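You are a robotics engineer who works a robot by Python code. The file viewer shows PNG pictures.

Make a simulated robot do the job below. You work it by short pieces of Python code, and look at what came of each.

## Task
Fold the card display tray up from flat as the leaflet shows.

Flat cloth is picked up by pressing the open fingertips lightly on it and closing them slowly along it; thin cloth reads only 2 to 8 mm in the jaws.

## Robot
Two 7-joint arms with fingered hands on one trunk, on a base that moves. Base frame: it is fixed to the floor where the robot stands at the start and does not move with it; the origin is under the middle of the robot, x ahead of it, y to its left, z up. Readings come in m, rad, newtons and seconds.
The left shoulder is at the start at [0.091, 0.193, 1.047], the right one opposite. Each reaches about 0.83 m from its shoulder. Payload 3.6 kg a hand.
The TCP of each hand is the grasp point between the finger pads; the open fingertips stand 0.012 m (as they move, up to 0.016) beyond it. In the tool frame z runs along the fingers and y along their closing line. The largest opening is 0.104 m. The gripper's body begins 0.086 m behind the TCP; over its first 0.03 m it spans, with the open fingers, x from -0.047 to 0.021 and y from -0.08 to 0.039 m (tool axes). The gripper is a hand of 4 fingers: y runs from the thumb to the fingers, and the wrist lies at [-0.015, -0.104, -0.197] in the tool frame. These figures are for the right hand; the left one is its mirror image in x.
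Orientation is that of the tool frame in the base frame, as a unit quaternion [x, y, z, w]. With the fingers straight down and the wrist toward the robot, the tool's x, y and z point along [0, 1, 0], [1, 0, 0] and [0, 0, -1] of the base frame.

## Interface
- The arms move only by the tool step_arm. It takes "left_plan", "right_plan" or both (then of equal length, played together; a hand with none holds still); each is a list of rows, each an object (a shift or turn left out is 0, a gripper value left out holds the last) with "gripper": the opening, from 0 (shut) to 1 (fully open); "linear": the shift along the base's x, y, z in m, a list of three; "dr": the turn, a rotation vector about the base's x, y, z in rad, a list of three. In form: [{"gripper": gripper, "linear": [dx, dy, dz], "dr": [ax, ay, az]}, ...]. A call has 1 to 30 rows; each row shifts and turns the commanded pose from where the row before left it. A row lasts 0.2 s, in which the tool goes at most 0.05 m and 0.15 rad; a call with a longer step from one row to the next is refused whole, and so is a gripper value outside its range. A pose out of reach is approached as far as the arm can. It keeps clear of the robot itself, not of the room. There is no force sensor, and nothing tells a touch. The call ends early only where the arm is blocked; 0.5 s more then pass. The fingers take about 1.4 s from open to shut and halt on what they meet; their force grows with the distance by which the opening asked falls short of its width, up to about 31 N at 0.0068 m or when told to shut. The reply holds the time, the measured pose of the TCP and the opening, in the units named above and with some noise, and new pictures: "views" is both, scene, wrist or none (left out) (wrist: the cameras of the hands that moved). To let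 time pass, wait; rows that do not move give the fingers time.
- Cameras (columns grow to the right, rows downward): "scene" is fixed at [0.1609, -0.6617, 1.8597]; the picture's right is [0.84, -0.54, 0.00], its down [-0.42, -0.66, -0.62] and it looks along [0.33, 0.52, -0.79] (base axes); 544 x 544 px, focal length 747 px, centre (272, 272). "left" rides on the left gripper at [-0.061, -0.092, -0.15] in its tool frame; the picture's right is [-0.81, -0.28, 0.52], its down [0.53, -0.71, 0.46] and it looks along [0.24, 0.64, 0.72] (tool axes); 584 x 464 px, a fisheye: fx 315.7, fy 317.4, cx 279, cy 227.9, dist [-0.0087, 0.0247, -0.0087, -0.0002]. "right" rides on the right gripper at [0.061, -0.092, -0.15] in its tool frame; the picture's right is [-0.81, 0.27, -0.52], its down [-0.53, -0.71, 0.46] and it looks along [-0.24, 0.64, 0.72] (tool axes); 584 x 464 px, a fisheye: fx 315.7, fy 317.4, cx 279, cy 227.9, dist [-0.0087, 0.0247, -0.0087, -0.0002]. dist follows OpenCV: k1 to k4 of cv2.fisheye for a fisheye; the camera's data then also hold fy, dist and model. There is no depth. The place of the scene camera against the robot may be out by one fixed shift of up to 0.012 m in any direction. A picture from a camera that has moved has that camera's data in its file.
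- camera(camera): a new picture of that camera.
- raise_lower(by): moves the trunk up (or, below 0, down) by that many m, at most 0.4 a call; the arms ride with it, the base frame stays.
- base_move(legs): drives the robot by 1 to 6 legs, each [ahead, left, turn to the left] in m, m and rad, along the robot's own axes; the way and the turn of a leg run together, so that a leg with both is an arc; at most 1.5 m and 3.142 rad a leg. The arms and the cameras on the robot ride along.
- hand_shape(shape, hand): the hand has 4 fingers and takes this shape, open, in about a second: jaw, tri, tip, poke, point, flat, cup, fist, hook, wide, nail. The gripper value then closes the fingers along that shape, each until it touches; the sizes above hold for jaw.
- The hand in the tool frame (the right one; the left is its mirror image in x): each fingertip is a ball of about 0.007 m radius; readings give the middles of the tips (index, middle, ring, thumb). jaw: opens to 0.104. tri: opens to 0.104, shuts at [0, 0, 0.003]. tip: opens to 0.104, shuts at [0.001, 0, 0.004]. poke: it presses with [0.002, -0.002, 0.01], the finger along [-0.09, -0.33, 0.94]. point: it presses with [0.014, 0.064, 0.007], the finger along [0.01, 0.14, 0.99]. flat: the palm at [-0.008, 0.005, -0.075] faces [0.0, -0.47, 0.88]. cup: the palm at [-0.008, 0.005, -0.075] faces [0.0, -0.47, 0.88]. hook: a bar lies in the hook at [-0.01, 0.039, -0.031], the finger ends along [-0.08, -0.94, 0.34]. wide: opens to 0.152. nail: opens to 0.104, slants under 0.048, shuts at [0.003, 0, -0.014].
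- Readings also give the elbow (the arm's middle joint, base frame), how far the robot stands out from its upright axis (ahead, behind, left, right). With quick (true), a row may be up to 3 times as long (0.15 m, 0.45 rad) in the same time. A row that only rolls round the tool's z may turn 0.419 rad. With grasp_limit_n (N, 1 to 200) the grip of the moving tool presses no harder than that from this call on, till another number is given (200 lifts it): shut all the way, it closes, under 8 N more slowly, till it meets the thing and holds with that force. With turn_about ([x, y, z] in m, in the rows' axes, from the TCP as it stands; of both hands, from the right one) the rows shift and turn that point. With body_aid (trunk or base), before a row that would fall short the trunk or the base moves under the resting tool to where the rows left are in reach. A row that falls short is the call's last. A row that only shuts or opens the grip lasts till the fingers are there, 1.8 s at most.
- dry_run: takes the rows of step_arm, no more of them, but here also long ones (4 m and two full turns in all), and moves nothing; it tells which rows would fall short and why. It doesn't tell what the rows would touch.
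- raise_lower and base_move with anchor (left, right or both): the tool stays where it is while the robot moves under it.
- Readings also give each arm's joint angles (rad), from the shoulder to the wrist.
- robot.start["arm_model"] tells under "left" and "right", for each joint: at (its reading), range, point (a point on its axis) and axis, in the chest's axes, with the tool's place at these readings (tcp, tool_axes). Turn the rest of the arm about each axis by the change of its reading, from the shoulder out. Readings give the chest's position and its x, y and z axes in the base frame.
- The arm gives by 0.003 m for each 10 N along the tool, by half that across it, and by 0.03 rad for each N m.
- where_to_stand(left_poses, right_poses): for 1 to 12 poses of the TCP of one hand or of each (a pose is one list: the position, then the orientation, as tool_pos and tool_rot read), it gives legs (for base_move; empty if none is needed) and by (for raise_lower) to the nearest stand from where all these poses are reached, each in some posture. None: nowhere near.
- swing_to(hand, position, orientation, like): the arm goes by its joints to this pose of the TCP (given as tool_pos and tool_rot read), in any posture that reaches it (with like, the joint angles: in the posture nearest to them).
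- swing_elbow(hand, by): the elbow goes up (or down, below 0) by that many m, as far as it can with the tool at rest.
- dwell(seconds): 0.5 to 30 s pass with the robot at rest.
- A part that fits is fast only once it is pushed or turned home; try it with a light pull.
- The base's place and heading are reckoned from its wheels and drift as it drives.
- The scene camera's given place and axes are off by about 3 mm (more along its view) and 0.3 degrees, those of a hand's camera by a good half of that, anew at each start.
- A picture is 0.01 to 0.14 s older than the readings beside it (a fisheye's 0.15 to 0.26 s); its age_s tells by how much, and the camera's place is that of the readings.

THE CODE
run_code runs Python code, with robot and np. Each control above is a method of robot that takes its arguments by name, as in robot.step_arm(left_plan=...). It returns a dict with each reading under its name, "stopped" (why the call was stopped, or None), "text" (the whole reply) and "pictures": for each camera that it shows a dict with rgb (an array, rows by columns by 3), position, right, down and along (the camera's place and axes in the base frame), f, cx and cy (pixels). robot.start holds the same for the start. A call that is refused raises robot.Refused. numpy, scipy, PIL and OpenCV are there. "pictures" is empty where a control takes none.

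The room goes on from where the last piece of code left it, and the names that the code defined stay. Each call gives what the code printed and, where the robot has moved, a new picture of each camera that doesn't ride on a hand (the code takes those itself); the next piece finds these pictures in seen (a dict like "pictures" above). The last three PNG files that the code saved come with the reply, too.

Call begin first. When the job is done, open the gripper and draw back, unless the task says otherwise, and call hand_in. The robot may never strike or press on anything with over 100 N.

Request:
begin()

```text
The code runs in /workdir/runs/start0.
time_s: 0.0
left_tool_pos: [0.4544, 0.0624, 0.9727]
left_tool_rot: [0.707, 0.707, 0.0, 0.0]
left_grip_width: 0.1038
left_shape: jaw
left_fingertips: [[-0.0061, 0.0573, 0.0034], [0.0106, 0.0584, 0.0043], [0.0278, 0.0594, 0.0003], [0.0002, -0.0583, 0.0028]]
left_joint angles: [2.128, 0.562, -1.025, 2.26, 1.159, -2.011, 1.438]
left_elbow: [0.3673, 0.3362, 1.0465]
right_tool_pos: [0.4112, -0.287, 0.9874]
right_tool_rot: [0.707, 0.707, 0.001, -0.001]
right_grip_width: 0.1037
right_shape: jaw
right_fingertips: [[0.0056, 0.0578, 0.0028], [-0.0107, 0.0587, 0.0045], [-0.0281, 0.0591, -0.0001], [-0.0003, -0.0587, 0.0021]]
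right_joint angles: [1.489, 1.328, -0.188, 2.377, 1.435, -1.77, 0.845]
right_elbow: [0.1694, -0.4937, 1.0174]
trunk travel left (down, up): [-0.275, 0.261]
robot x, y, heading: [0.0042, 0.0004, -0.002]
stands out: [0.531, 0.288, 0.411, 0.568]
chest position: [0.075, -0.0, 1.0589]
chest axes: [[0.8142, 0.0, -0.5806], [0.0, 1.0, 0.0], [0.5806, 0.0, 0.8142]]
at 0 s; pictures: scene
```

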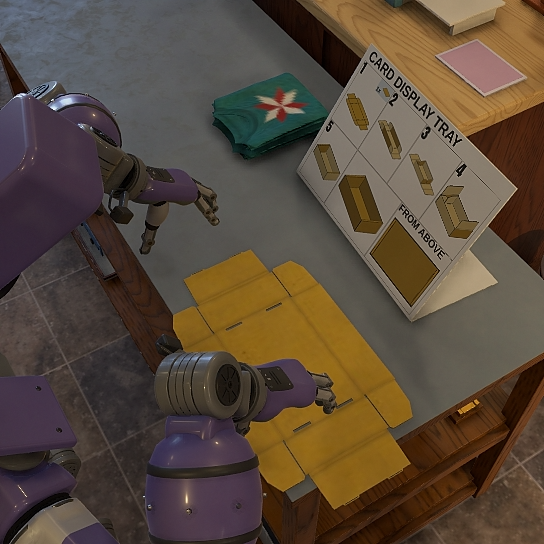

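```python
from PIL import Image
import json
print(robot.start.keys())
for k,v in robot.start.items():
    if k not in('pictures','text'): print(k, v)
s=robot.start['pictures']['scene']
print({k:v for k,v in s.items() if k!='rgb'})
Image.fromarray(s['rgb']).crop((280,30,530,330)).resize((1250,1500),Image.LANCZOS).save('leaf.png')
for c in('left','right'):
    r=robot.camera(camera=c)
    p=r['pictures'][c]
    print({k:v for k,v in p.items() if k!='rgb'})
    Image.fromarray(p['rgb']).resize((1168,928),Image.LANCZOS).save(c+'.png')
```

```text
dict_keys(['stopped', 'text', 'time_s', 'left_tool_pos', 'left_tool_rot', 'left_grip_width', 'left_shape', 'left_fingertips', 'left_joint angles', 'left_elbow', 'right_tool_pos', 'right_tool_rot', 'right_grip_width', 'right_shape', 'right_fingertips', 'right_joint angles', 'right_elbow', 'trunk travel left (down, up)', 'robot x, y, heading', 'stands out', 'chest position', 'chest axes', 'pictures', 'arm_model'])
stopped None
time_s 0.0
left_tool_pos [0.4544, 0.0624, 0.9727]
left_tool_rot [0.707, 0.707, 0.0, 0.0]
left_grip_width 0.1038
left_shape jaw
left_fingertips [[-0.0061, 0.0573, 0.0034], [0.0106, 0.0584, 0.0043], [0.0278, 0.0594, 0.0003], [0.0002, -0.0583, 0.0028]]
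left_joint angles [2.128, 0.562, -1.025, 2.26, 1.159, -2.011, 1.438]
left_elbow [0.3673, 0.3362, 1.0465]
right_tool_pos [0.4112, -0.287, 0.9874]
right_tool_rot [0.707, 0.707, 0.001, -0.001]
right_grip_width 0.1037
right_shape jaw
right_fingertips [[0.0056, 0.0578, 0.0028], [-0.0107, 0.0587, 0.0045], [-0.0281, 0.0591, -0.0001], [-0.0003, -0.0587, 0.0021]]
right_joint angles [1.489, 1.328, -0.188, 2.377, 1.435, -1.77, 0.845]
right_elbow [0.1694, -0.4937, 1.0174]
trunk travel left (down, up) [-0.275, 0.261]
robot x, y, heading [0.0042, 0.0004, -0.002]
stands out [0.531, 0.288, 0.411, 0.568]
chest position [0.075, -0.0, 1.0589]
chest axes [[0.8142, 0.0, -0.5806], [0.0, 1.0, 0.0], [0.5806, 0.0, 0.8142]]
arm_model {'left': {'at': [2.12721, 0.56269, -1.02503, 2.2602, 1.1582, -2.0101, 1.4385], 'range': [[-1.15192, 2.96706], [-0.40143, 2.56563], [-2.56563, 2.56563], [0.03491, 2.51327], [-2.86234, 2.86234], [-2.00713, 2.00713], [-3.00197, 3.00197]], 'point': [[0.02, 0.1246, 0.0], [0.02, 0.1926, 0.0], [0.0872, 0.2425, 0.0418], [0.2474, 0.338, 0.1593], [0.2316, 0.2539, 0.2042], [0.1592, 0.0782, 0.2516], [0.2117, 0.0782, 0.235]], 'axis': [[0.0, -1.0, 0.0], [-0.5281, 0.0, 0.8492], [-0.7182, -0.5334, -0.4467], [0.6865, -0.439, -0.5796], [0.3696, 0.8972, -0.2418], [-0.2983, -0.1319, -0.9453], [-0.9536, 0.0, 0.3009]], 'slides': [False, False, False, False, False, False, False], 'tcp': [0.3588, 0.0632, 0.1516], 'tool_axes': [[0.0, 1.0, 0.0001], [0.8143, 0.0, 0.5805], [0.5805, 0.0001, -0.8143]]}, 'right': {'at': [1.48877, 1.3275, -0.18937, 2.37801, 1.43396, -1.76959, 0.84422], 'range': [[-1.15192, 2.96706], [-0.40143, 2.56563], [-2.56563, 2.56563], [0.03491, 2.51327], [-2.86234, 2.86234], [-2.00713, 2.00713], [-3.00197, 3.00197]], 'point': [[0.02, -0.1246, 0.0], [0.02, -0.1926, 0.0], [0.0425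, -0.2835, -0.0018], [0.1026, -0.4941, 0.022], [0.1137, -0.4452, 0.1046], [0.1153, -0.3018, 0.2379], [0.1677, -0.3018, 0.2214]], 'axis': [[0.0, -1.0, 0.0], [-0.0819, 0.0, -0.9966], [0.2401, -0.9705, -0.0197], [-0.9346, -0.2366, 0.2656], [0.0081, 0.7324, 0.6808], [0.2248, -0.6648, 0.7124], [0.9536, -0.0002, -0.3011]], 'slides': [False, False, False, False, False, False, False], 'tcp': [0.3148, -0.2868, 0.1379], 'tool_axes': [[0.0004, 1.0, 0.0005], [0.8143, -0.0007, 0.5804], [0.5804, 0.0002, -0.8143]]}}
{'position': array([ 0.1609, -0.6617,  1.8597]), 'right': array([ 0.8438, -0.5366,  0.    ]), 'down': array([-0.4224, -0.6642, -0.6168]), 'along': array([ 0.3309,  0.5205, -0.7871]), 'f': 747.3, 'cx': 272.0, 'cy': 272.0, 'age_s': 0.044}
{'position': array([0.3634, 0.0029, 1.1235]), 'right': array([-0.2748, -0.8103, -0.5175]), 'down': array([-0.7128,  0.5329, -0.456 ]), 'along': array([ 0.6453,  0.2436, -0.7241]), 'f': 315.7, 'cx': 279.0, 'cy': 227.9, 'fy': 317.4, 'dist': array([-0.0087,  0.0247, -0.0087, -0.0002]), 'model': 'fisheye', 'age_s': 0.208}
{'position': array([ 0.319 , -0.2261,  1.1377]), 'right': array([ 0.2749, -0.8105,  0.5173]), 'down': array([-0.7136, -0.5326, -0.4551]), 'along': array([ 0.6443, -0.244 , -0.7248]), 'f': 315.7, 'cx': 279.0, 'cy': 227.9, 'fy': 317.4, 'dist': array([-0.0087,  0.0247, -0.0087, -0.0002]), 'model': 'fisheye', 'age_s': 0.182}
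at 0 s; pictures: leaf.png, left.png, right.png
```

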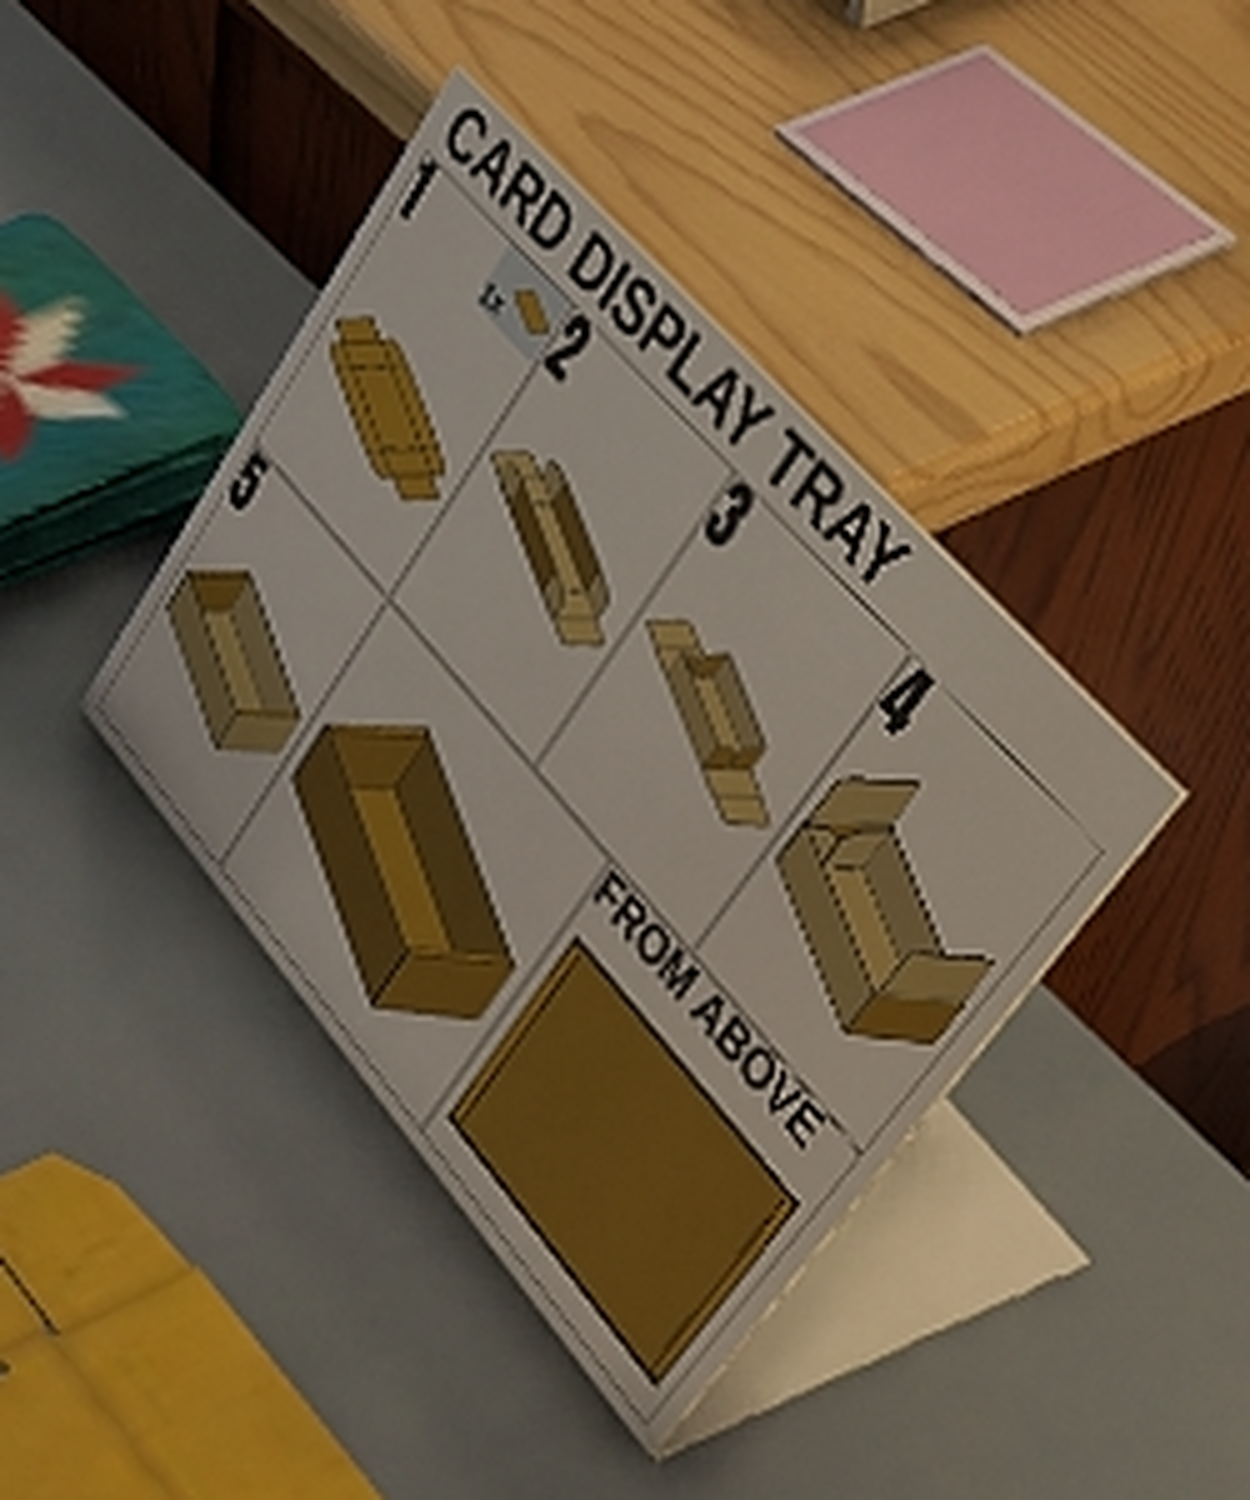

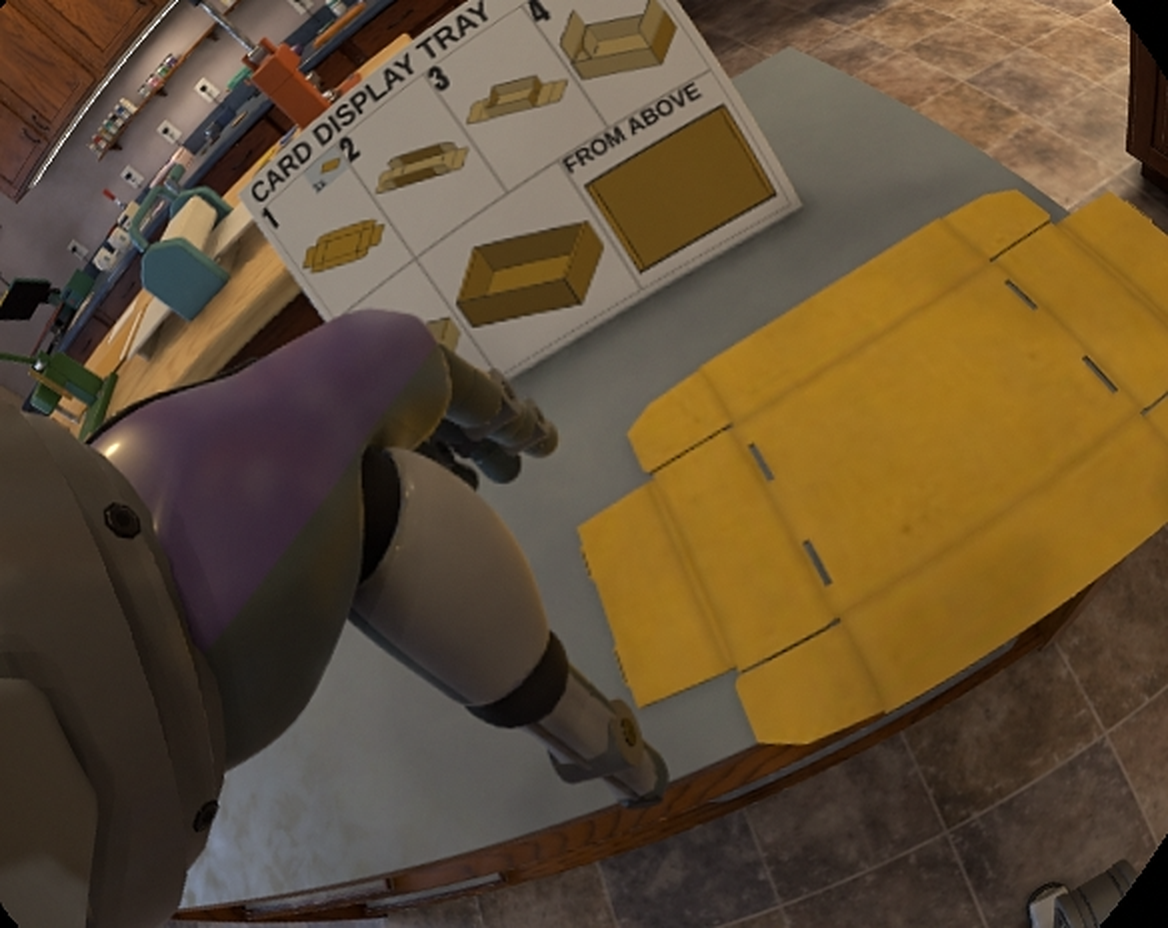

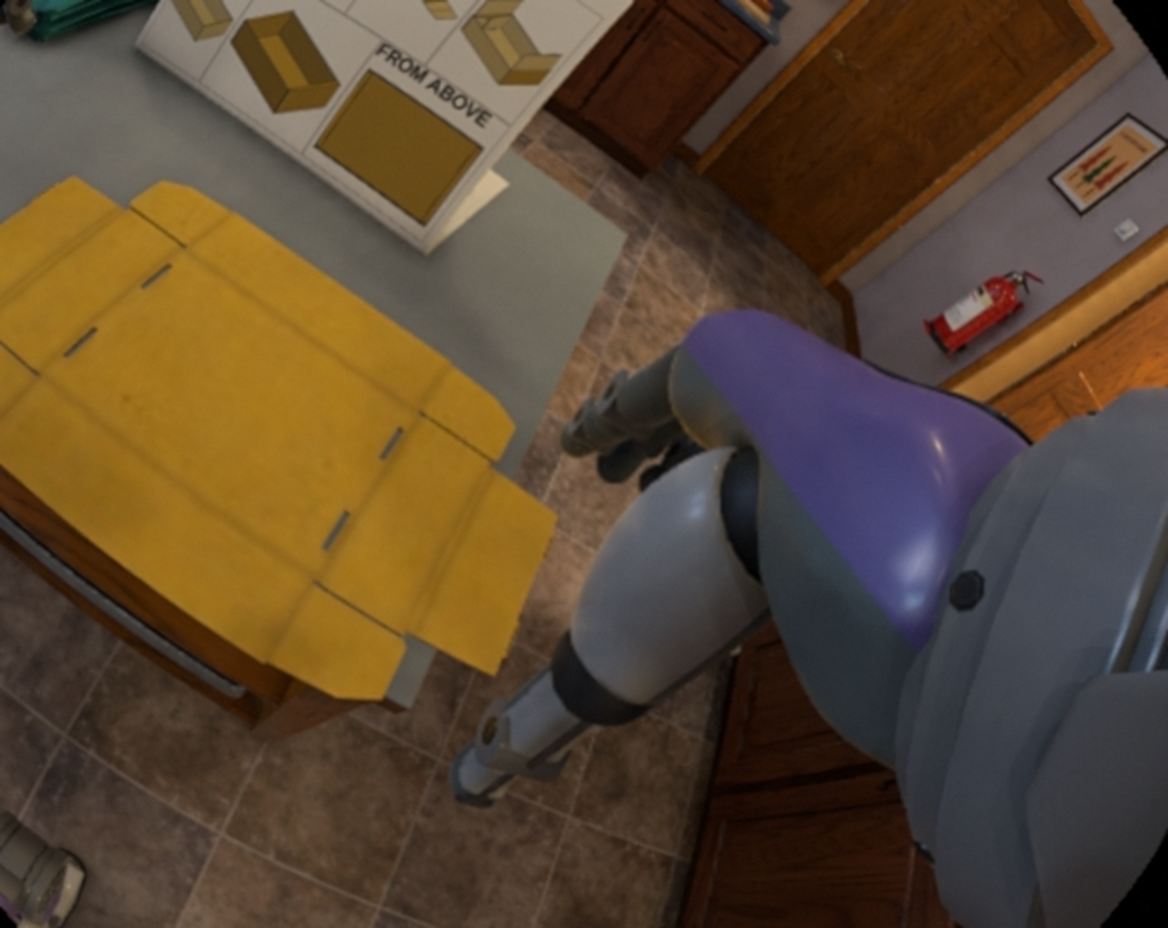

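```python
import cv2, time
from scipy.spatial.transform import Rotation as R
from scipy.optimize import least_squares
from PIL import Image, ImageDraw
def cam(c):
    return robot.camera(camera=c)['pictures'][c]
def proj(p,P):
    P=np.atleast_2d(np.array(P,float))-p['position']
    x=P@p['right'];y=P@p['down'];z=P@p['along']
    if p.get('model')=='fisheye':
        r=np.hypot(x,y);th=np.arctan2(r,z);k=p['dist']
        td=th*(1+k[0]*th**2+k[1]*th**4+k[2]*th**6+k[3]*th**8)
        s=td/np.maximum(r,1e-9)
        return np.stack([p['cx']+p['f']*x*s,p['cy']+p['fy']*y*s],-1)
    return np.stack([p['cx']+p['f']*x/z,p['cy']+p['f']*y/z],-1)
def ray(p,u,v):
    if p.get('model')=='fisheye':
        a=(u-p['cx'])/p['f'];b=(v-p['cy'])/p['fy'];td=np.hypot(a,b);k=p['dist'];th=td
        for i in range(20): th=td/(1+k[0]*th**2+k[1]*th**4+k[2]*th**6+k[3]*th**8)
        d=np.sin(th)*(a*p['right']+b*p['down'])/max(td,1e-9)+np.cos(th)*p['along']
    else:
        d=(u-p['cx'])/p['f']*p['right']+(v-p['cy'])/p['f']*p['down']+p['along']
    return d/np.linalg.norm(d)
def onz(p,u,v,z):
    d=ray(p,u,v);return p['position']+d*(z-p['position'][2])/d[2]
def tri(obs):
    A=np.zeros((3,3));b=np.zeros(3)
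    for p,u,v in obs:
        d=ray(p,u,v);M=np.eye(3)-np.outer(d,d);A+=M;b+=M@p['position']
    X=np.linalg.solve(A,b)
    return X,[np.round(proj(p,X)[0]-[u,v],1) for p,u,v in obs]
def rect(p,O,ex,ey,w,h,res=0.0005):
    # image: columns along ex, rows along ey, from O
    n=int(w/res);m=int(h/res)
    I,J=np.meshgrid(np.arange(n),np.arange(m))
    P=np.array(O)+I[...,None]*res*np.array(ex)+J[...,None]*res*np.array(ey)
    uv=proj(p,P.reshape(-1,3)).reshape(m,n,2).astype(np.float32)
    return cv2.remap(p['rgb'],uv[...,0],uv[...,1],cv2.INTER_CUBIC)
def save(a,name,scale=1):
    im=Image.fromarray(a)
    if scale!=1: im=im.resize((int(im.width*scale),int(im.height*scale)),Image.LANCZOS)
    im.save(name)
S0=robot.start['pictures']['scene'];L0=cam('left');R0=cam('right')
# slots
for name,o in dict(
 slotFarL=[(L0,761/2,461/2),(R0,157/2,276/2),(S0,273,305.5)],
 slotNearL=[(L0,818/2,562/2),(R0,80/2,342/2),(S0,234,326)],
 slotFarR=[(L0,1021/2,294/2),(R0,392/2,443/2),(S0,344,403)],
 slotNearR=[(L0,1100/2,373/2),(R0,336/2,530/2),(S0,302,426)],
 leafBR=[(L0,802/2,206/2),(R0,427/2,254/2),(S0,411.5,321.5)]).items():
    print(name,tri(o),tri(o[:2])[0])
```

```text
slotFarL (array([ 0.58236132, -0.00641865,  0.76337746]), [array([ 0.3, -0.2]), array([-2. , -1.6]), array([1.2, 1.5])]) [ 0.58779102 -0.00610745  0.75482734]
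slotNearL (array([ 0.50169802, -0.00392985,  0.76143132]), [array([0.3, 0.1]), array([-1.4, -0.8]), array([1. , 0.7])]) [ 0.50408461 -0.00375118  0.75667805]
slotFarR (array([ 0.57616666, -0.23056548,  0.76134172]), [array([ 0.5, -0.4]), array([-1.3, -0.5]), array([0.5, 0.4])]) [ 0.57937313 -0.23260788  0.75656038]
slotNearR (array([ 0.49483857, -0.22810573,  0.76175371]), [array([ 0.5, -0.4]), array([-1.4, -0.6]), array([0.6, 0.5])]) [ 0.49694969 -0.23007486  0.75712886]
leafBR (array([ 0.77219894, -0.16323871,  0.76020808]), [array([ 0.2, -0.3]), array([-0.8, -0.5]), array([0.3, 0.5])]) [ 0.77660038 -0.1643579   0.7562442 ]
at 0 s; pictures: none, as the robot has not moved
```

```python
ZT=0.757
def top(p,z=ZT,x0=0.35,x1=0.85,y0=-0.45,y1=0.25,res=0.0005,grid=True):
    a=rect(p,[x1,y1,z],[0,-1,0],[-1,0,0],y1-y0,x1-x0,res)
    im=Image.fromarray(a);d=ImageDraw.Draw(im)
    if grid:
        for x in np.arange(np.ceil(x0*20)/20,x1,0.05):
            r=(x1-x)/res; d.line([(0,r),(14,r)],fill=(255,0,0)); d.text((16,r-5),'%.2f'%x,fill=(255,0,0))
            for y in np.arange(np.ceil(y0*20)/20,y1,0.05):
                c=(y1-y)/res; d.line([(c-3,r),(c+3,r)],fill=(255,0,0)); d.line([(c,r-3),(c,r+3)],fill=(255,0,0))
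        for y in np.arange(np.ceil(y0*20)/20,y1,0.05):
            c=(y1-y)/res; d.text((c-12,2),'%.2f'%y,fill=(255,0,0))
    return np.array(im)
save(top(L0),'tl.png');save(top(R0),'tr.png')
print(tri([(L0,242/2,193/2),(S0,371.5,44)]), tri([(R0,137/2,47/2),(S0,296.5,171)]))
```

```text
(array([0.95951932, 0.24423641, 1.02197106]), [array([-1.9,  0.4]), array([1.1, 1.8])]) (array([0.81286181, 0.2616998 , 0.75765909]), [array([-1.5, -0.9]), array([1.6, 1.1])])
at 0 s; pictures: tl.png, tr.png
```

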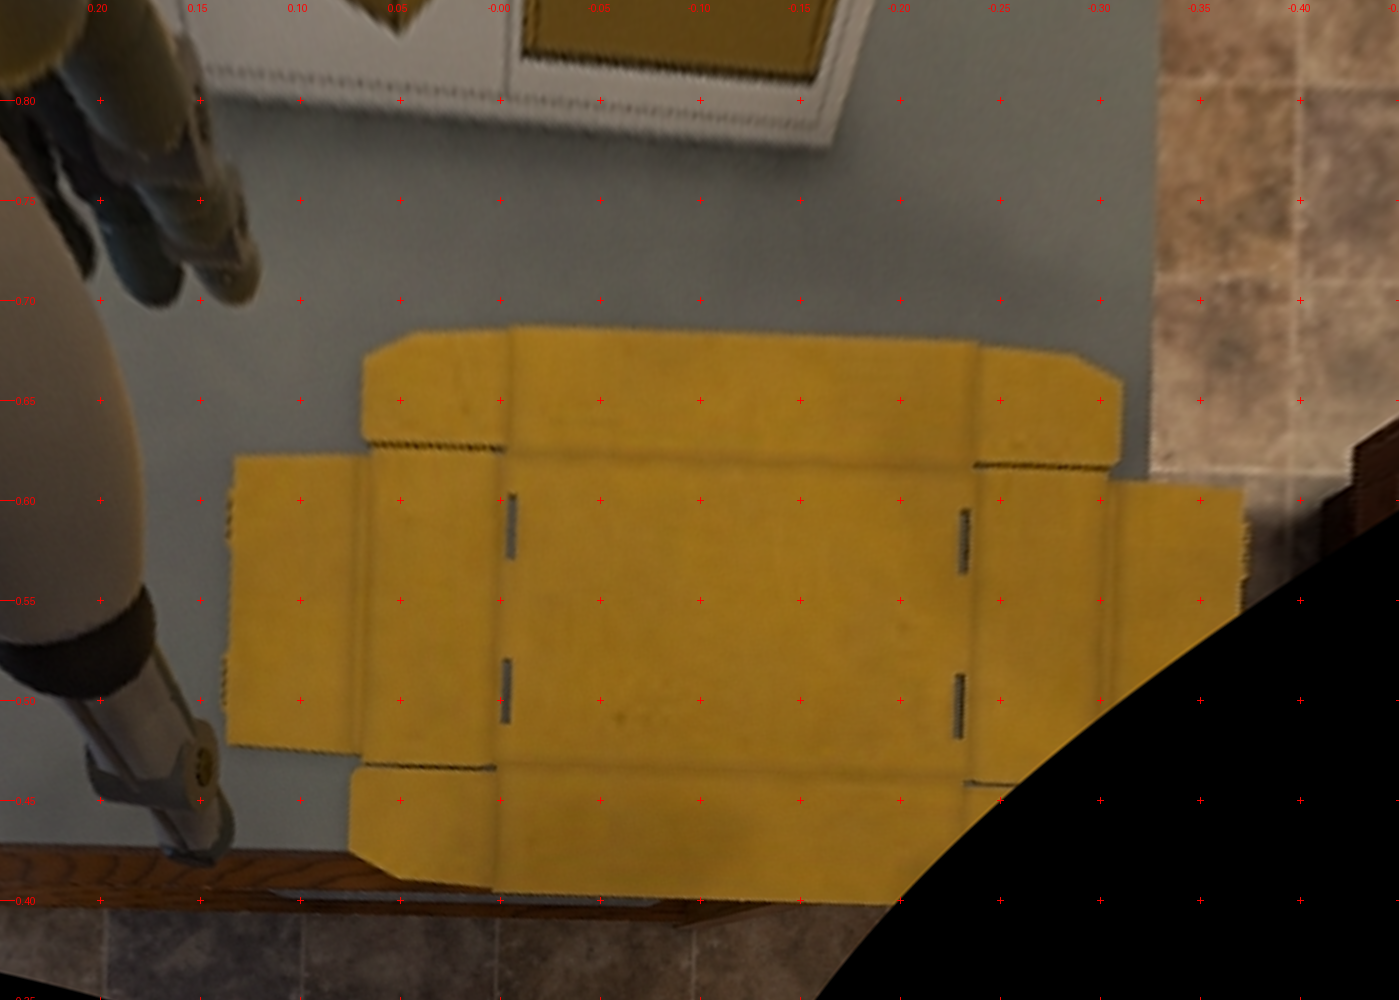

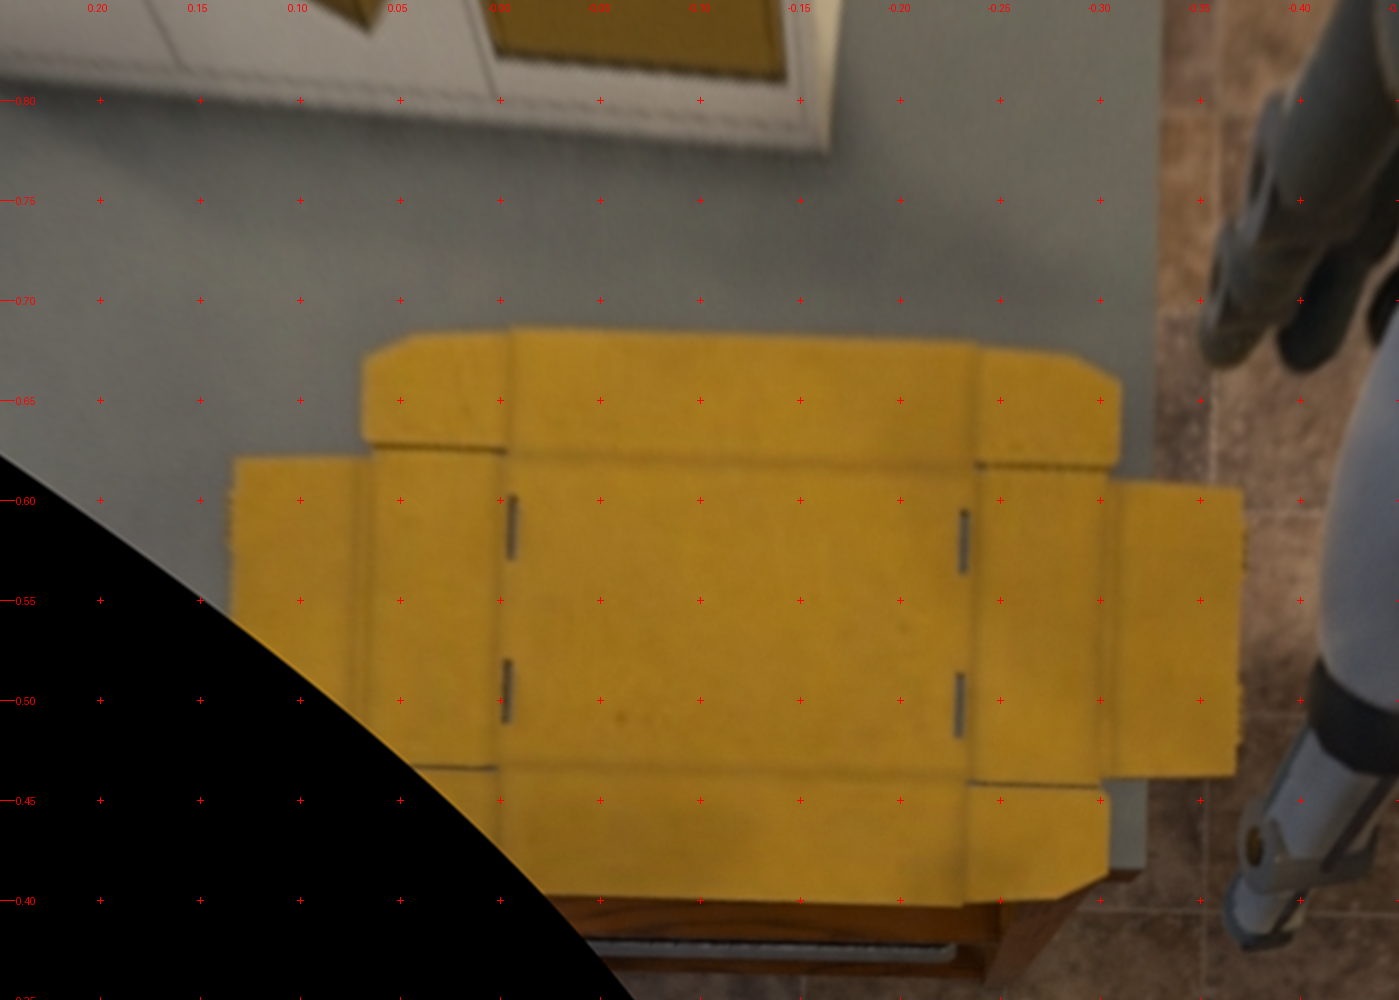

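```python
BR=np.array([0.7766,-0.1644,0.7562]);BL=np.array([0.815,0.2617,0.7565]);TL=np.array([0.9595,0.2442,1.020])
ex=(BR-BL)/np.linalg.norm(BR-BL);ey=(BL-TL);ey-=ex*(ey@ex);ey/=np.linalg.norm(ey)
O=BL-ey*0.32-ex*0.01
save(rect(L0,O,ex,ey,0.45,0.33,0.0003),'ll.png');save(rect(S0,O,ex,ey,0.45,0.33,0.0003),'ls.png')
```

```text
at 0 s; pictures: ll.png, ls.png
```

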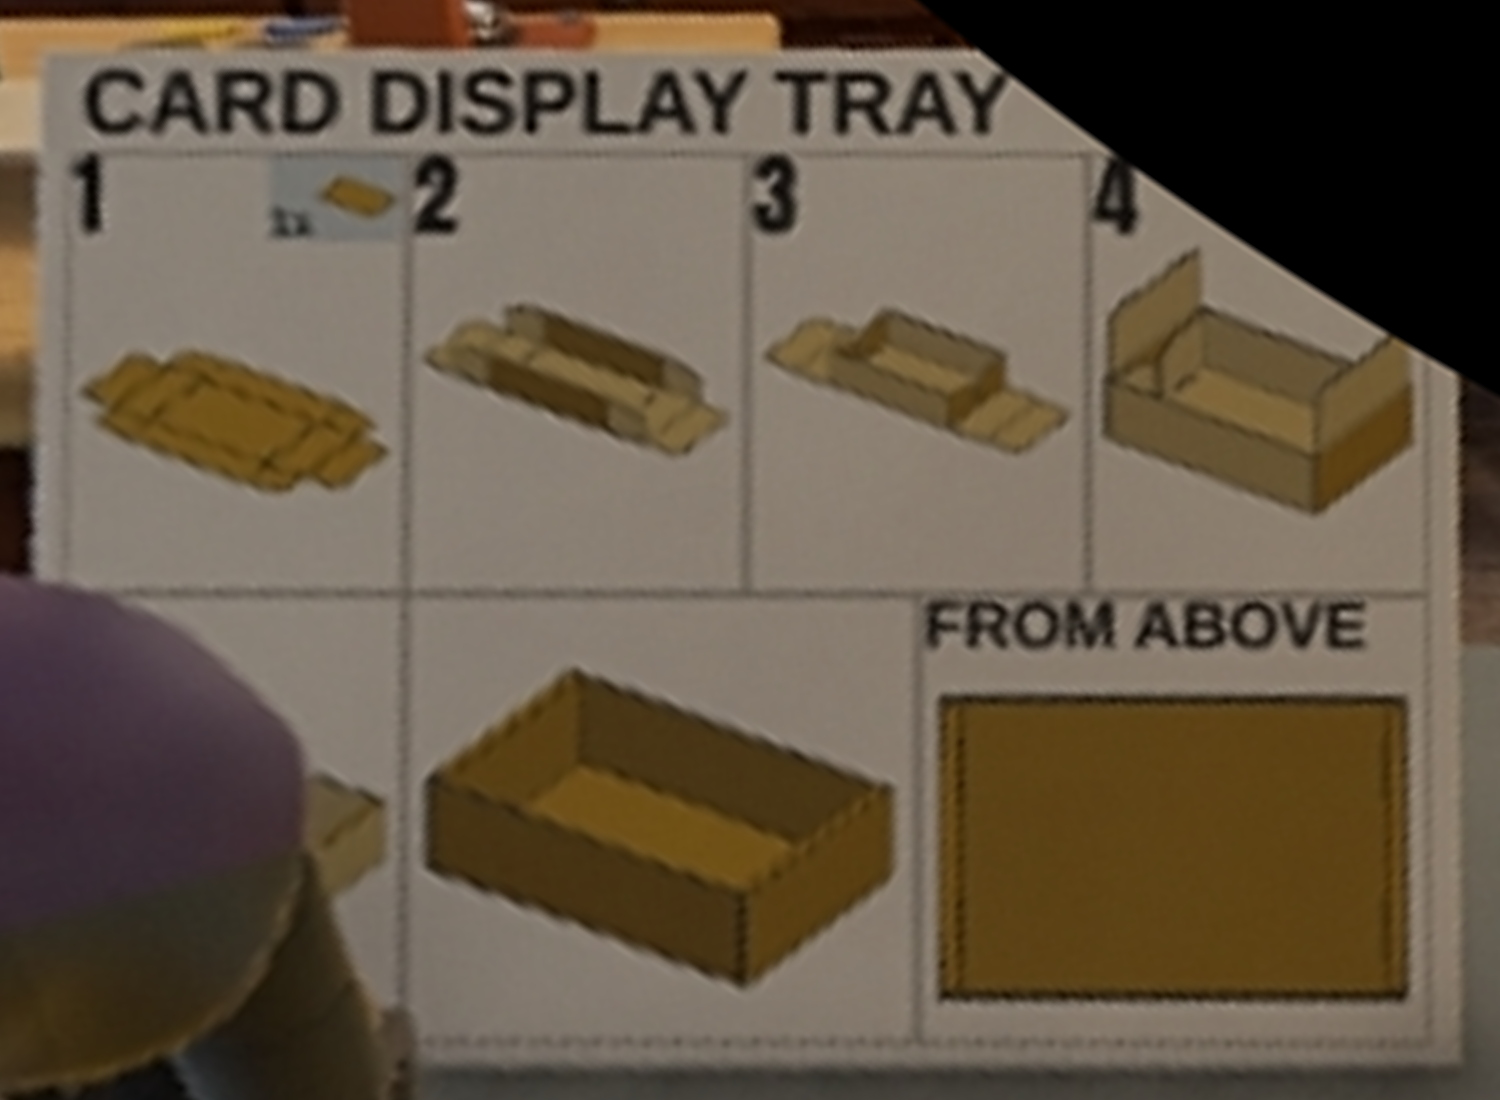

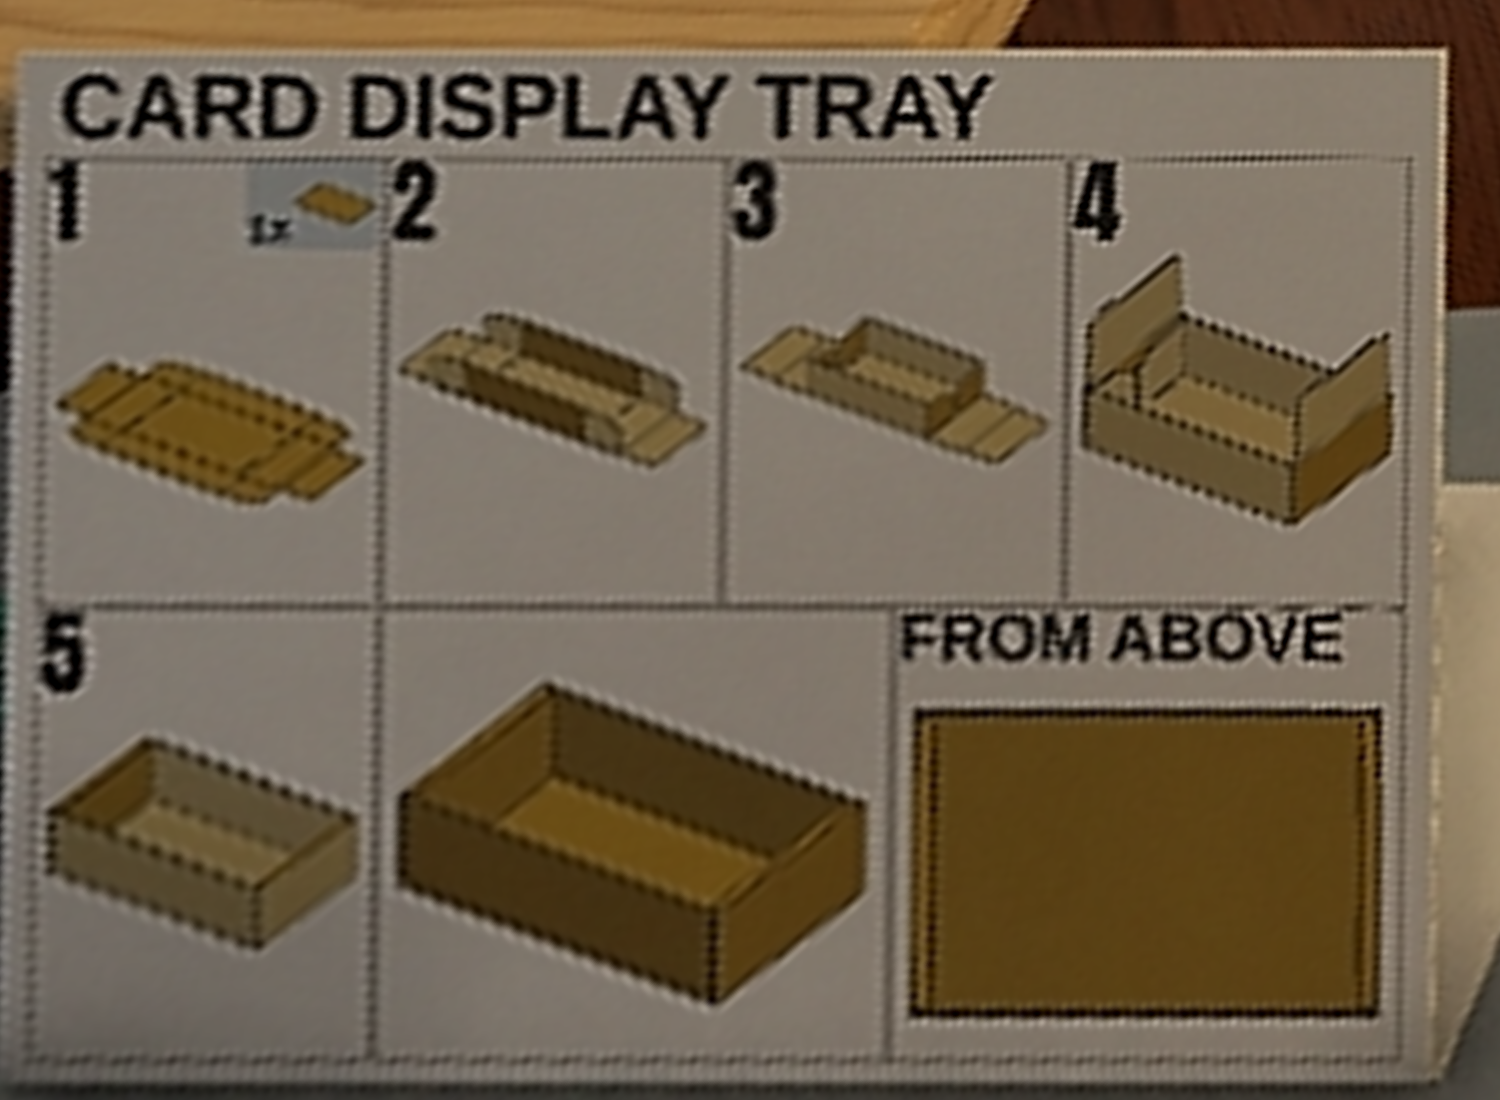

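```python
from scipy.spatial.transform import Slerp
ST=dict(robot.start)
CMD={h:[np.array(ST[h+'_tool_pos']),R.from_quat(ST[h+'_tool_rot'])] for h in('left','right')}
DOWN=R.from_matrix(np.array([[0,1,0],[1,0,0],[0,0,-1]]).T)
def rot(ax,deg):
    ax={'x':[1,0,0],'y':[0,1,0],'z':[0,0,1]}.get(ax) if isinstance(ax,str) else ax
    ax=np.array(ax,float);return R.from_rotvec(ax/np.linalg.norm(ax)*np.radians(deg))
def upd(r):
    for k,v in r.items():
        if k!='pictures': ST[k]=v
    return r
def meas(h): return np.array(ST[h+'_tool_pos']),R.from_quat(ST[h+'_tool_rot'])
def sync(h=None):
    for k in ([h] if h else ('left','right')): CMD[k]=list(meas(k))
def tips(h):
    p,q=meas(h);return p+q.apply(np.array(ST[h+'_fingertips']))
def report():
    for h in('left','right'):
        p,q=meas(h)
        print(h,'pos',np.round(p,4),'err mm',np.round((p-CMD[h][0])*1000,1),'rot err deg',np.round(np.degrees((q*CMD[h][1].inv()).as_rotvec()),1),'w',ST[h+'_grip_width'],ST[h+'_shape'],'q',np.round(ST[h+'_joint angles'],2))
def mkrows(paths,step=0.02,astep=0.12,start=None):
    # paths: {hand:[(pos,rot,grip or None),...]} of equal length
    cur={h:list((start or CMD)[h]) for h in paths};rows={h:[] for h in paths};poses={h:[] for h in paths}
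    N=len(next(iter(paths.values())))
    for i in range(N):
        n=1
        for h in paths:
            w=paths[h][i]
            n=max(n,int(np.ceil(np.linalg.norm(np.array(w[0])-cur[h][0])/step-1e-6)),int(np.ceil((w[1]*cur[h][1].inv()).magnitude()/astep-1e-6)))
        for h in paths:
            w=paths[h][i];dp=(np.array(w[0])-cur[h][0])/n;dr=(w[1]*cur[h][1].inv()).as_rotvec()/n
            for k in range(n):
                row={'linear':dp.tolist(),'dr':dr.tolist()}
                if len(w)>2 and w[2] is not None: row['gripper']=float(w[2])
                rows[h].append(row);poses[h].append([cur[h][0]+dp*(k+1),R.from_rotvec(dr*(k+1))*cur[h][1]])
            cur[h]=[np.array(w[0],float),w[1]]
    return rows,poses
def go(left=None,right=None,step=0.02,astep=0.12,quiet=False,**kw):
    paths={h:(p if isinstance(p,list) else [p]) for h,p in(('left',left),('right',right)) if p is not None}
    rows,poses=mkrows(paths,step,astep)
    n=len(next(iter(rows.values())))
    for i in range(0,n,30):
        r=upd(robot.step_arm(**{h+'_plan':rows[h][i:i+30] for h in rows},**kw))
        if r['stopped']:
            print('STOPPED',r['stopped']);print(r['text'][:600]);
            for h in rows: sync(h)
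            report();return False
        for h in rows: CMD[h]=poses[h][min(i+30,n)-1]
    if not quiet: report()
    return True
def dry(left=None,right=None):
    paths={h:(p if isinstance(p,list) else [p]) for h,p in(('left',left),('right',right)) if p is not None}
    rows,poses=mkrows(paths,1,1.5)
    r=robot.dry_run(**{h+'_plan':rows[h] for h in rows});print(r['text'][:900]);return r
def shape(h,s):
    upd(robot.hand_shape(shape=s,hand=h));print(h,s,ST[h+'_fingertips'],ST[h+'_grip_width'])
def grip(h,g,**kw):
    upd(robot.step_arm(**{h+'_plan':[{'gripper':g}]},**kw));print(h,'w',ST[h+'_grip_width'],ST[h+'_fingertips'])
r=dry(right=([0.52,-0.2,0.95],DOWN))
r=dry(left=([0.52,0.05,0.95],DOWN))
```

```text
every row is in reach
right fingertips at the last pose, as now bent (base frame): [[0.578, -0.194, 0.948], [0.579, -0.211, 0.947], [0.579, -0.228, 0.951], [0.461, -0.2, 0.949]]
every row is in reach
left fingertips at the last pose, as now bent (base frame): [[0.578, 0.045, 0.948], [0.579, 0.062, 0.947], [0.58, 0.079, 0.951], [0.461, 0.051, 0.949]]
at 0 s; pictures: scene
```

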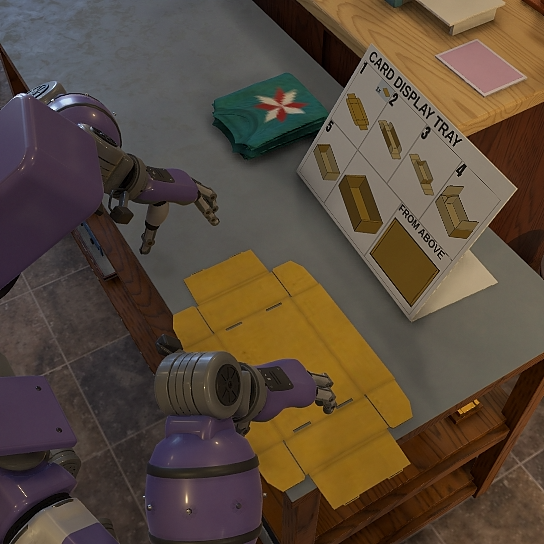

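```python
go(left=([0.55,0.12,0.90],rot('z',-60)*DOWN),right=([0.50,-0.15,0.90],DOWN),step=0.03)
def persp(p,target,fov=40,n=600,up=(0,0,1)):
    a=np.array(target,float)-p['position'];dist=np.linalg.norm(a);a/=dist
    r=np.cross(a,up);r/=np.linalg.norm(r);d=np.cross(a,r)
    w=2*np.tan(np.radians(fov/2))
    img=rect(p,p['position']+a-r*w/2-d*w/2,r,d,w+1e-9,w+1e-9,w/n)
    return dict(rgb=img,position=p['position'],right=r,down=d,along=a,f=n/w,cx=n/2,cy=n/2)
ims=[];SH={}
for s in('jaw','poke','point','nail','tip','hook'):
    shape('right',s);p=cam('left');SH[s]=(p,cam('scene'),meas('right'))
    ims.append(persp(p,[0.48,-0.15,0.97],55,500)['rgb'])
save(np.vstack([np.hstack(ims[:3]),np.hstack(ims[3:])]),'shapes.png')
```

```text
left pos [0.551  0.1213 0.9011] err mm [1.  1.3 1.1] rot err deg [-0.1  0.1  0.1] w 0.1038 jaw q [ 1.86  0.81 -0.95  1.78  1.53 -1.34 -0.18]
right pos [ 0.499  -0.1513  0.9002] err mm [-1.  -1.3  0.2] rot err deg [0.  0.2 0. ] w 0.1038 jaw q [ 1.73  0.82 -0.84  2.26  0.92 -1.82  1.08]
right jaw [[0.0056, 0.0578, 0.0028], [-0.0107, 0.0587, 0.0045], [-0.0281, 0.0591, -0.0001], [-0.0003, -0.0587, 0.0021]] 0.1038
right poke [[0.0023, 0.0076, 0.0053], [-0.0089, -0.0026, -0.0448], [-0.0253, -0.0069, -0.0519], [0.0109, 0.0015, -0.0378]] 0.0
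right point [[0.0147, 0.0677, -0.0016], [-0.01, -0.0075, -0.0523], [-0.0249, -0.0104, -0.0587], [0.0193, 0.0331, -0.0267]] 0.0
right nail [[0.0, 0.0579, 0.0033], [-0.0088, -0.003, -0.0482], [-0.0252, -0.0077, -0.0565], [0.0026, -0.0551, 0.0031]] 0.0986
right tip [[0.0, 0.0569, 0.003], [-0.009, -0.0038, -0.0475], [-0.0252, -0.0067, -0.0546], [0.0001, -0.0601, 0.0013]] 0.0958
right hook [[0.0079, 0.0362, -0.0139], [-0.0095, 0.039, -0.0082], [-0.0282, 0.033, -0.0141], [0.049, 0.0501, -0.0418]] 0.0397
at 10 s; pictures: scene, shapes.png
```

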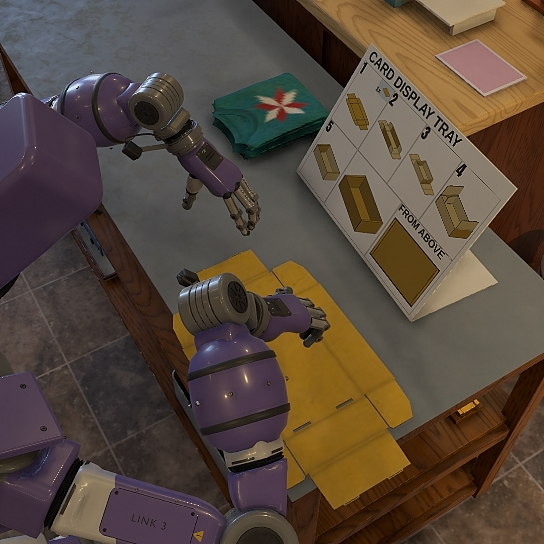

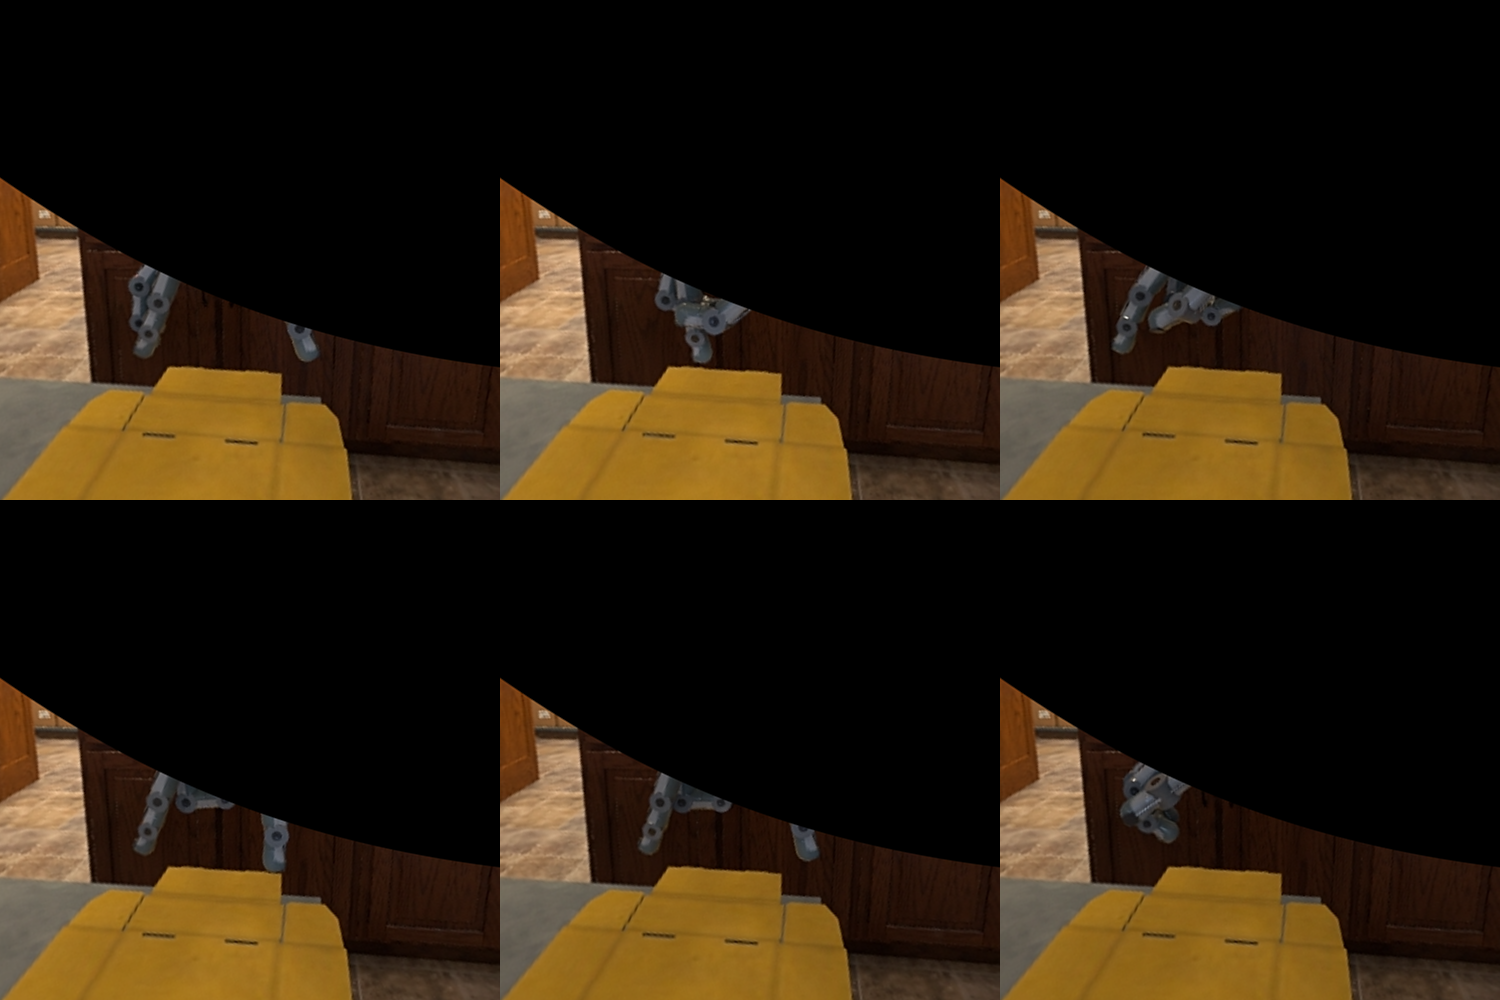

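```python
ql=rot('z',-65)*rot('y',-35)*DOWN
dry(left=([0.55,0.06,0.92],ql))
go(left=([0.55,0.06,0.92],ql),step=0.03)
def side(p,pose,x=0.0,res=0.0005):
    P,q=pose
    a=rect(p,P+q.apply([x,0.11,-0.23]),q.apply([0,-1,0]),q.apply([0,0,1]),0.28,0.26,res)
    a=np.clip((a/255.)**0.7*255,0,255).astype(np.uint8)
    im=Image.fromarray(a);d=ImageDraw.Draw(im)
    for y in np.arange(-0.16,0.11,0.02):
        d.text(((0.11-y)/res-8,2),'%d'%round(y*1000),fill=(255,255,0))
        for z in np.arange(-0.22,0.03,0.02):
            c=(0.11-y)/res;r=(z+0.23)/res;d.ellipse([c-1,r-1,c+1,r+1],fill=(255,255,0))
    for z in np.arange(-0.22,0.03,0.02): d.text((2,(z+0.23)/res-5),'%d'%round(z*1000),fill=(255,255,0))
    return np.array(im)
ims=[]
for s,g in(('jaw',None),('jaw',0),('poke',None),('point',None),('tip',0.1),('nail',0.2)):
    shape('right',s)
    if g is not None: grip('right',g)
    p=cam('left');ims.append(side(p,meas('right')))
save(np.vstack([np.hstack(ims[:3]),np.hstack(ims[3:])]),'shapes.png');save(p['rgb'],'l.png',2)
```

```text
every row is in reach
left fingertips at the last pose, as now bent (base frame): [[0.566, 0.014, 0.952], [0.582, 0.02, 0.951], [0.596, 0.028, 0.955], [0.53, 0.104, 0.885]]
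left pos [0.5503 0.0616 0.9227] err mm [0.3 1.6 2.7] rot err deg [0.2 0.  0.3] w 0.1038 jaw q [ 1.5   0.88 -0.73  1.92  1.72 -0.76 -0.46]
right pos [ 0.4992 -0.1513  0.9004] err mm [-0.8 -1.3  0.4] rot err deg [0.2 0.  0. ] w 0.0397 hook q [ 1.73  0.82 -0.84  2.26  0.92 -1.82  1.08]
right jaw [[0.0061, 0.0566, 0.0035], [-0.0107, 0.0599, 0.0036], [-0.0271, 0.0567, -0.0004], [0.007, -0.0518, 0.0035]] 0.0989
right jaw [[0.0064, 0.0538, 0.0036], [-0.0107, 0.0599, 0.0036], [-0.0281, 0.0595, 0.0005], [-0.0001, -0.0592, 0.0009]] 0.1029
right w 0.0002 [[0.0069, 0.0027, 0.0038], [-0.0103, 0.0022, 0.0025], [-0.0273, 0.0044, -0.0003], [-0.0005, -0.0026, 0.0024]]
right poke [[0.0007, 0.0065, 0.0039], [-0.0095, -0.003, -0.042], [-0.0251, -0.0066, -0.0509], [0.0114, 0.0027, -0.0386]] 0.0002
right point [[0.0139, 0.0647, -0.0013], [-0.0102, -0.0078, -0.0527], [-0.025, -0.0088, -0.0589], [0.0191, 0.0331, -0.0283]] 0.0002
right tip [[0.0005, 0.0574, 0.0028], [-0.0081, -0.0032, -0.0476], [-0.0247, -0.0085, -0.0556], [0.0029, -0.0535, 0.0036]] 0.0994
right w 0.012 [[0.0012, 0.0111, 0.0034], [-0.0069, -0.0037, -0.0472], [-0.0247, -0.0085, -0.0556], [0.0005, -0.0138, 0.0037]]
right nail [[-0.0002, 0.0581, 0.0031], [-0.0069, -0.0037, -0.0472], [-0.0247, -0.0085, -0.0556], [-0.0004, -0.0574, 0.0025]] 0.0983
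right w 0.0205 [[0.0027, 0.0164, -0.0137], [-0.0098, -0.0043, -0.0467], [-0.0249, -0.007, -0.055], [0.0026, -0.018, -0.0149]]
at 28 s; pictures: scene, shapes.png, l.png
```

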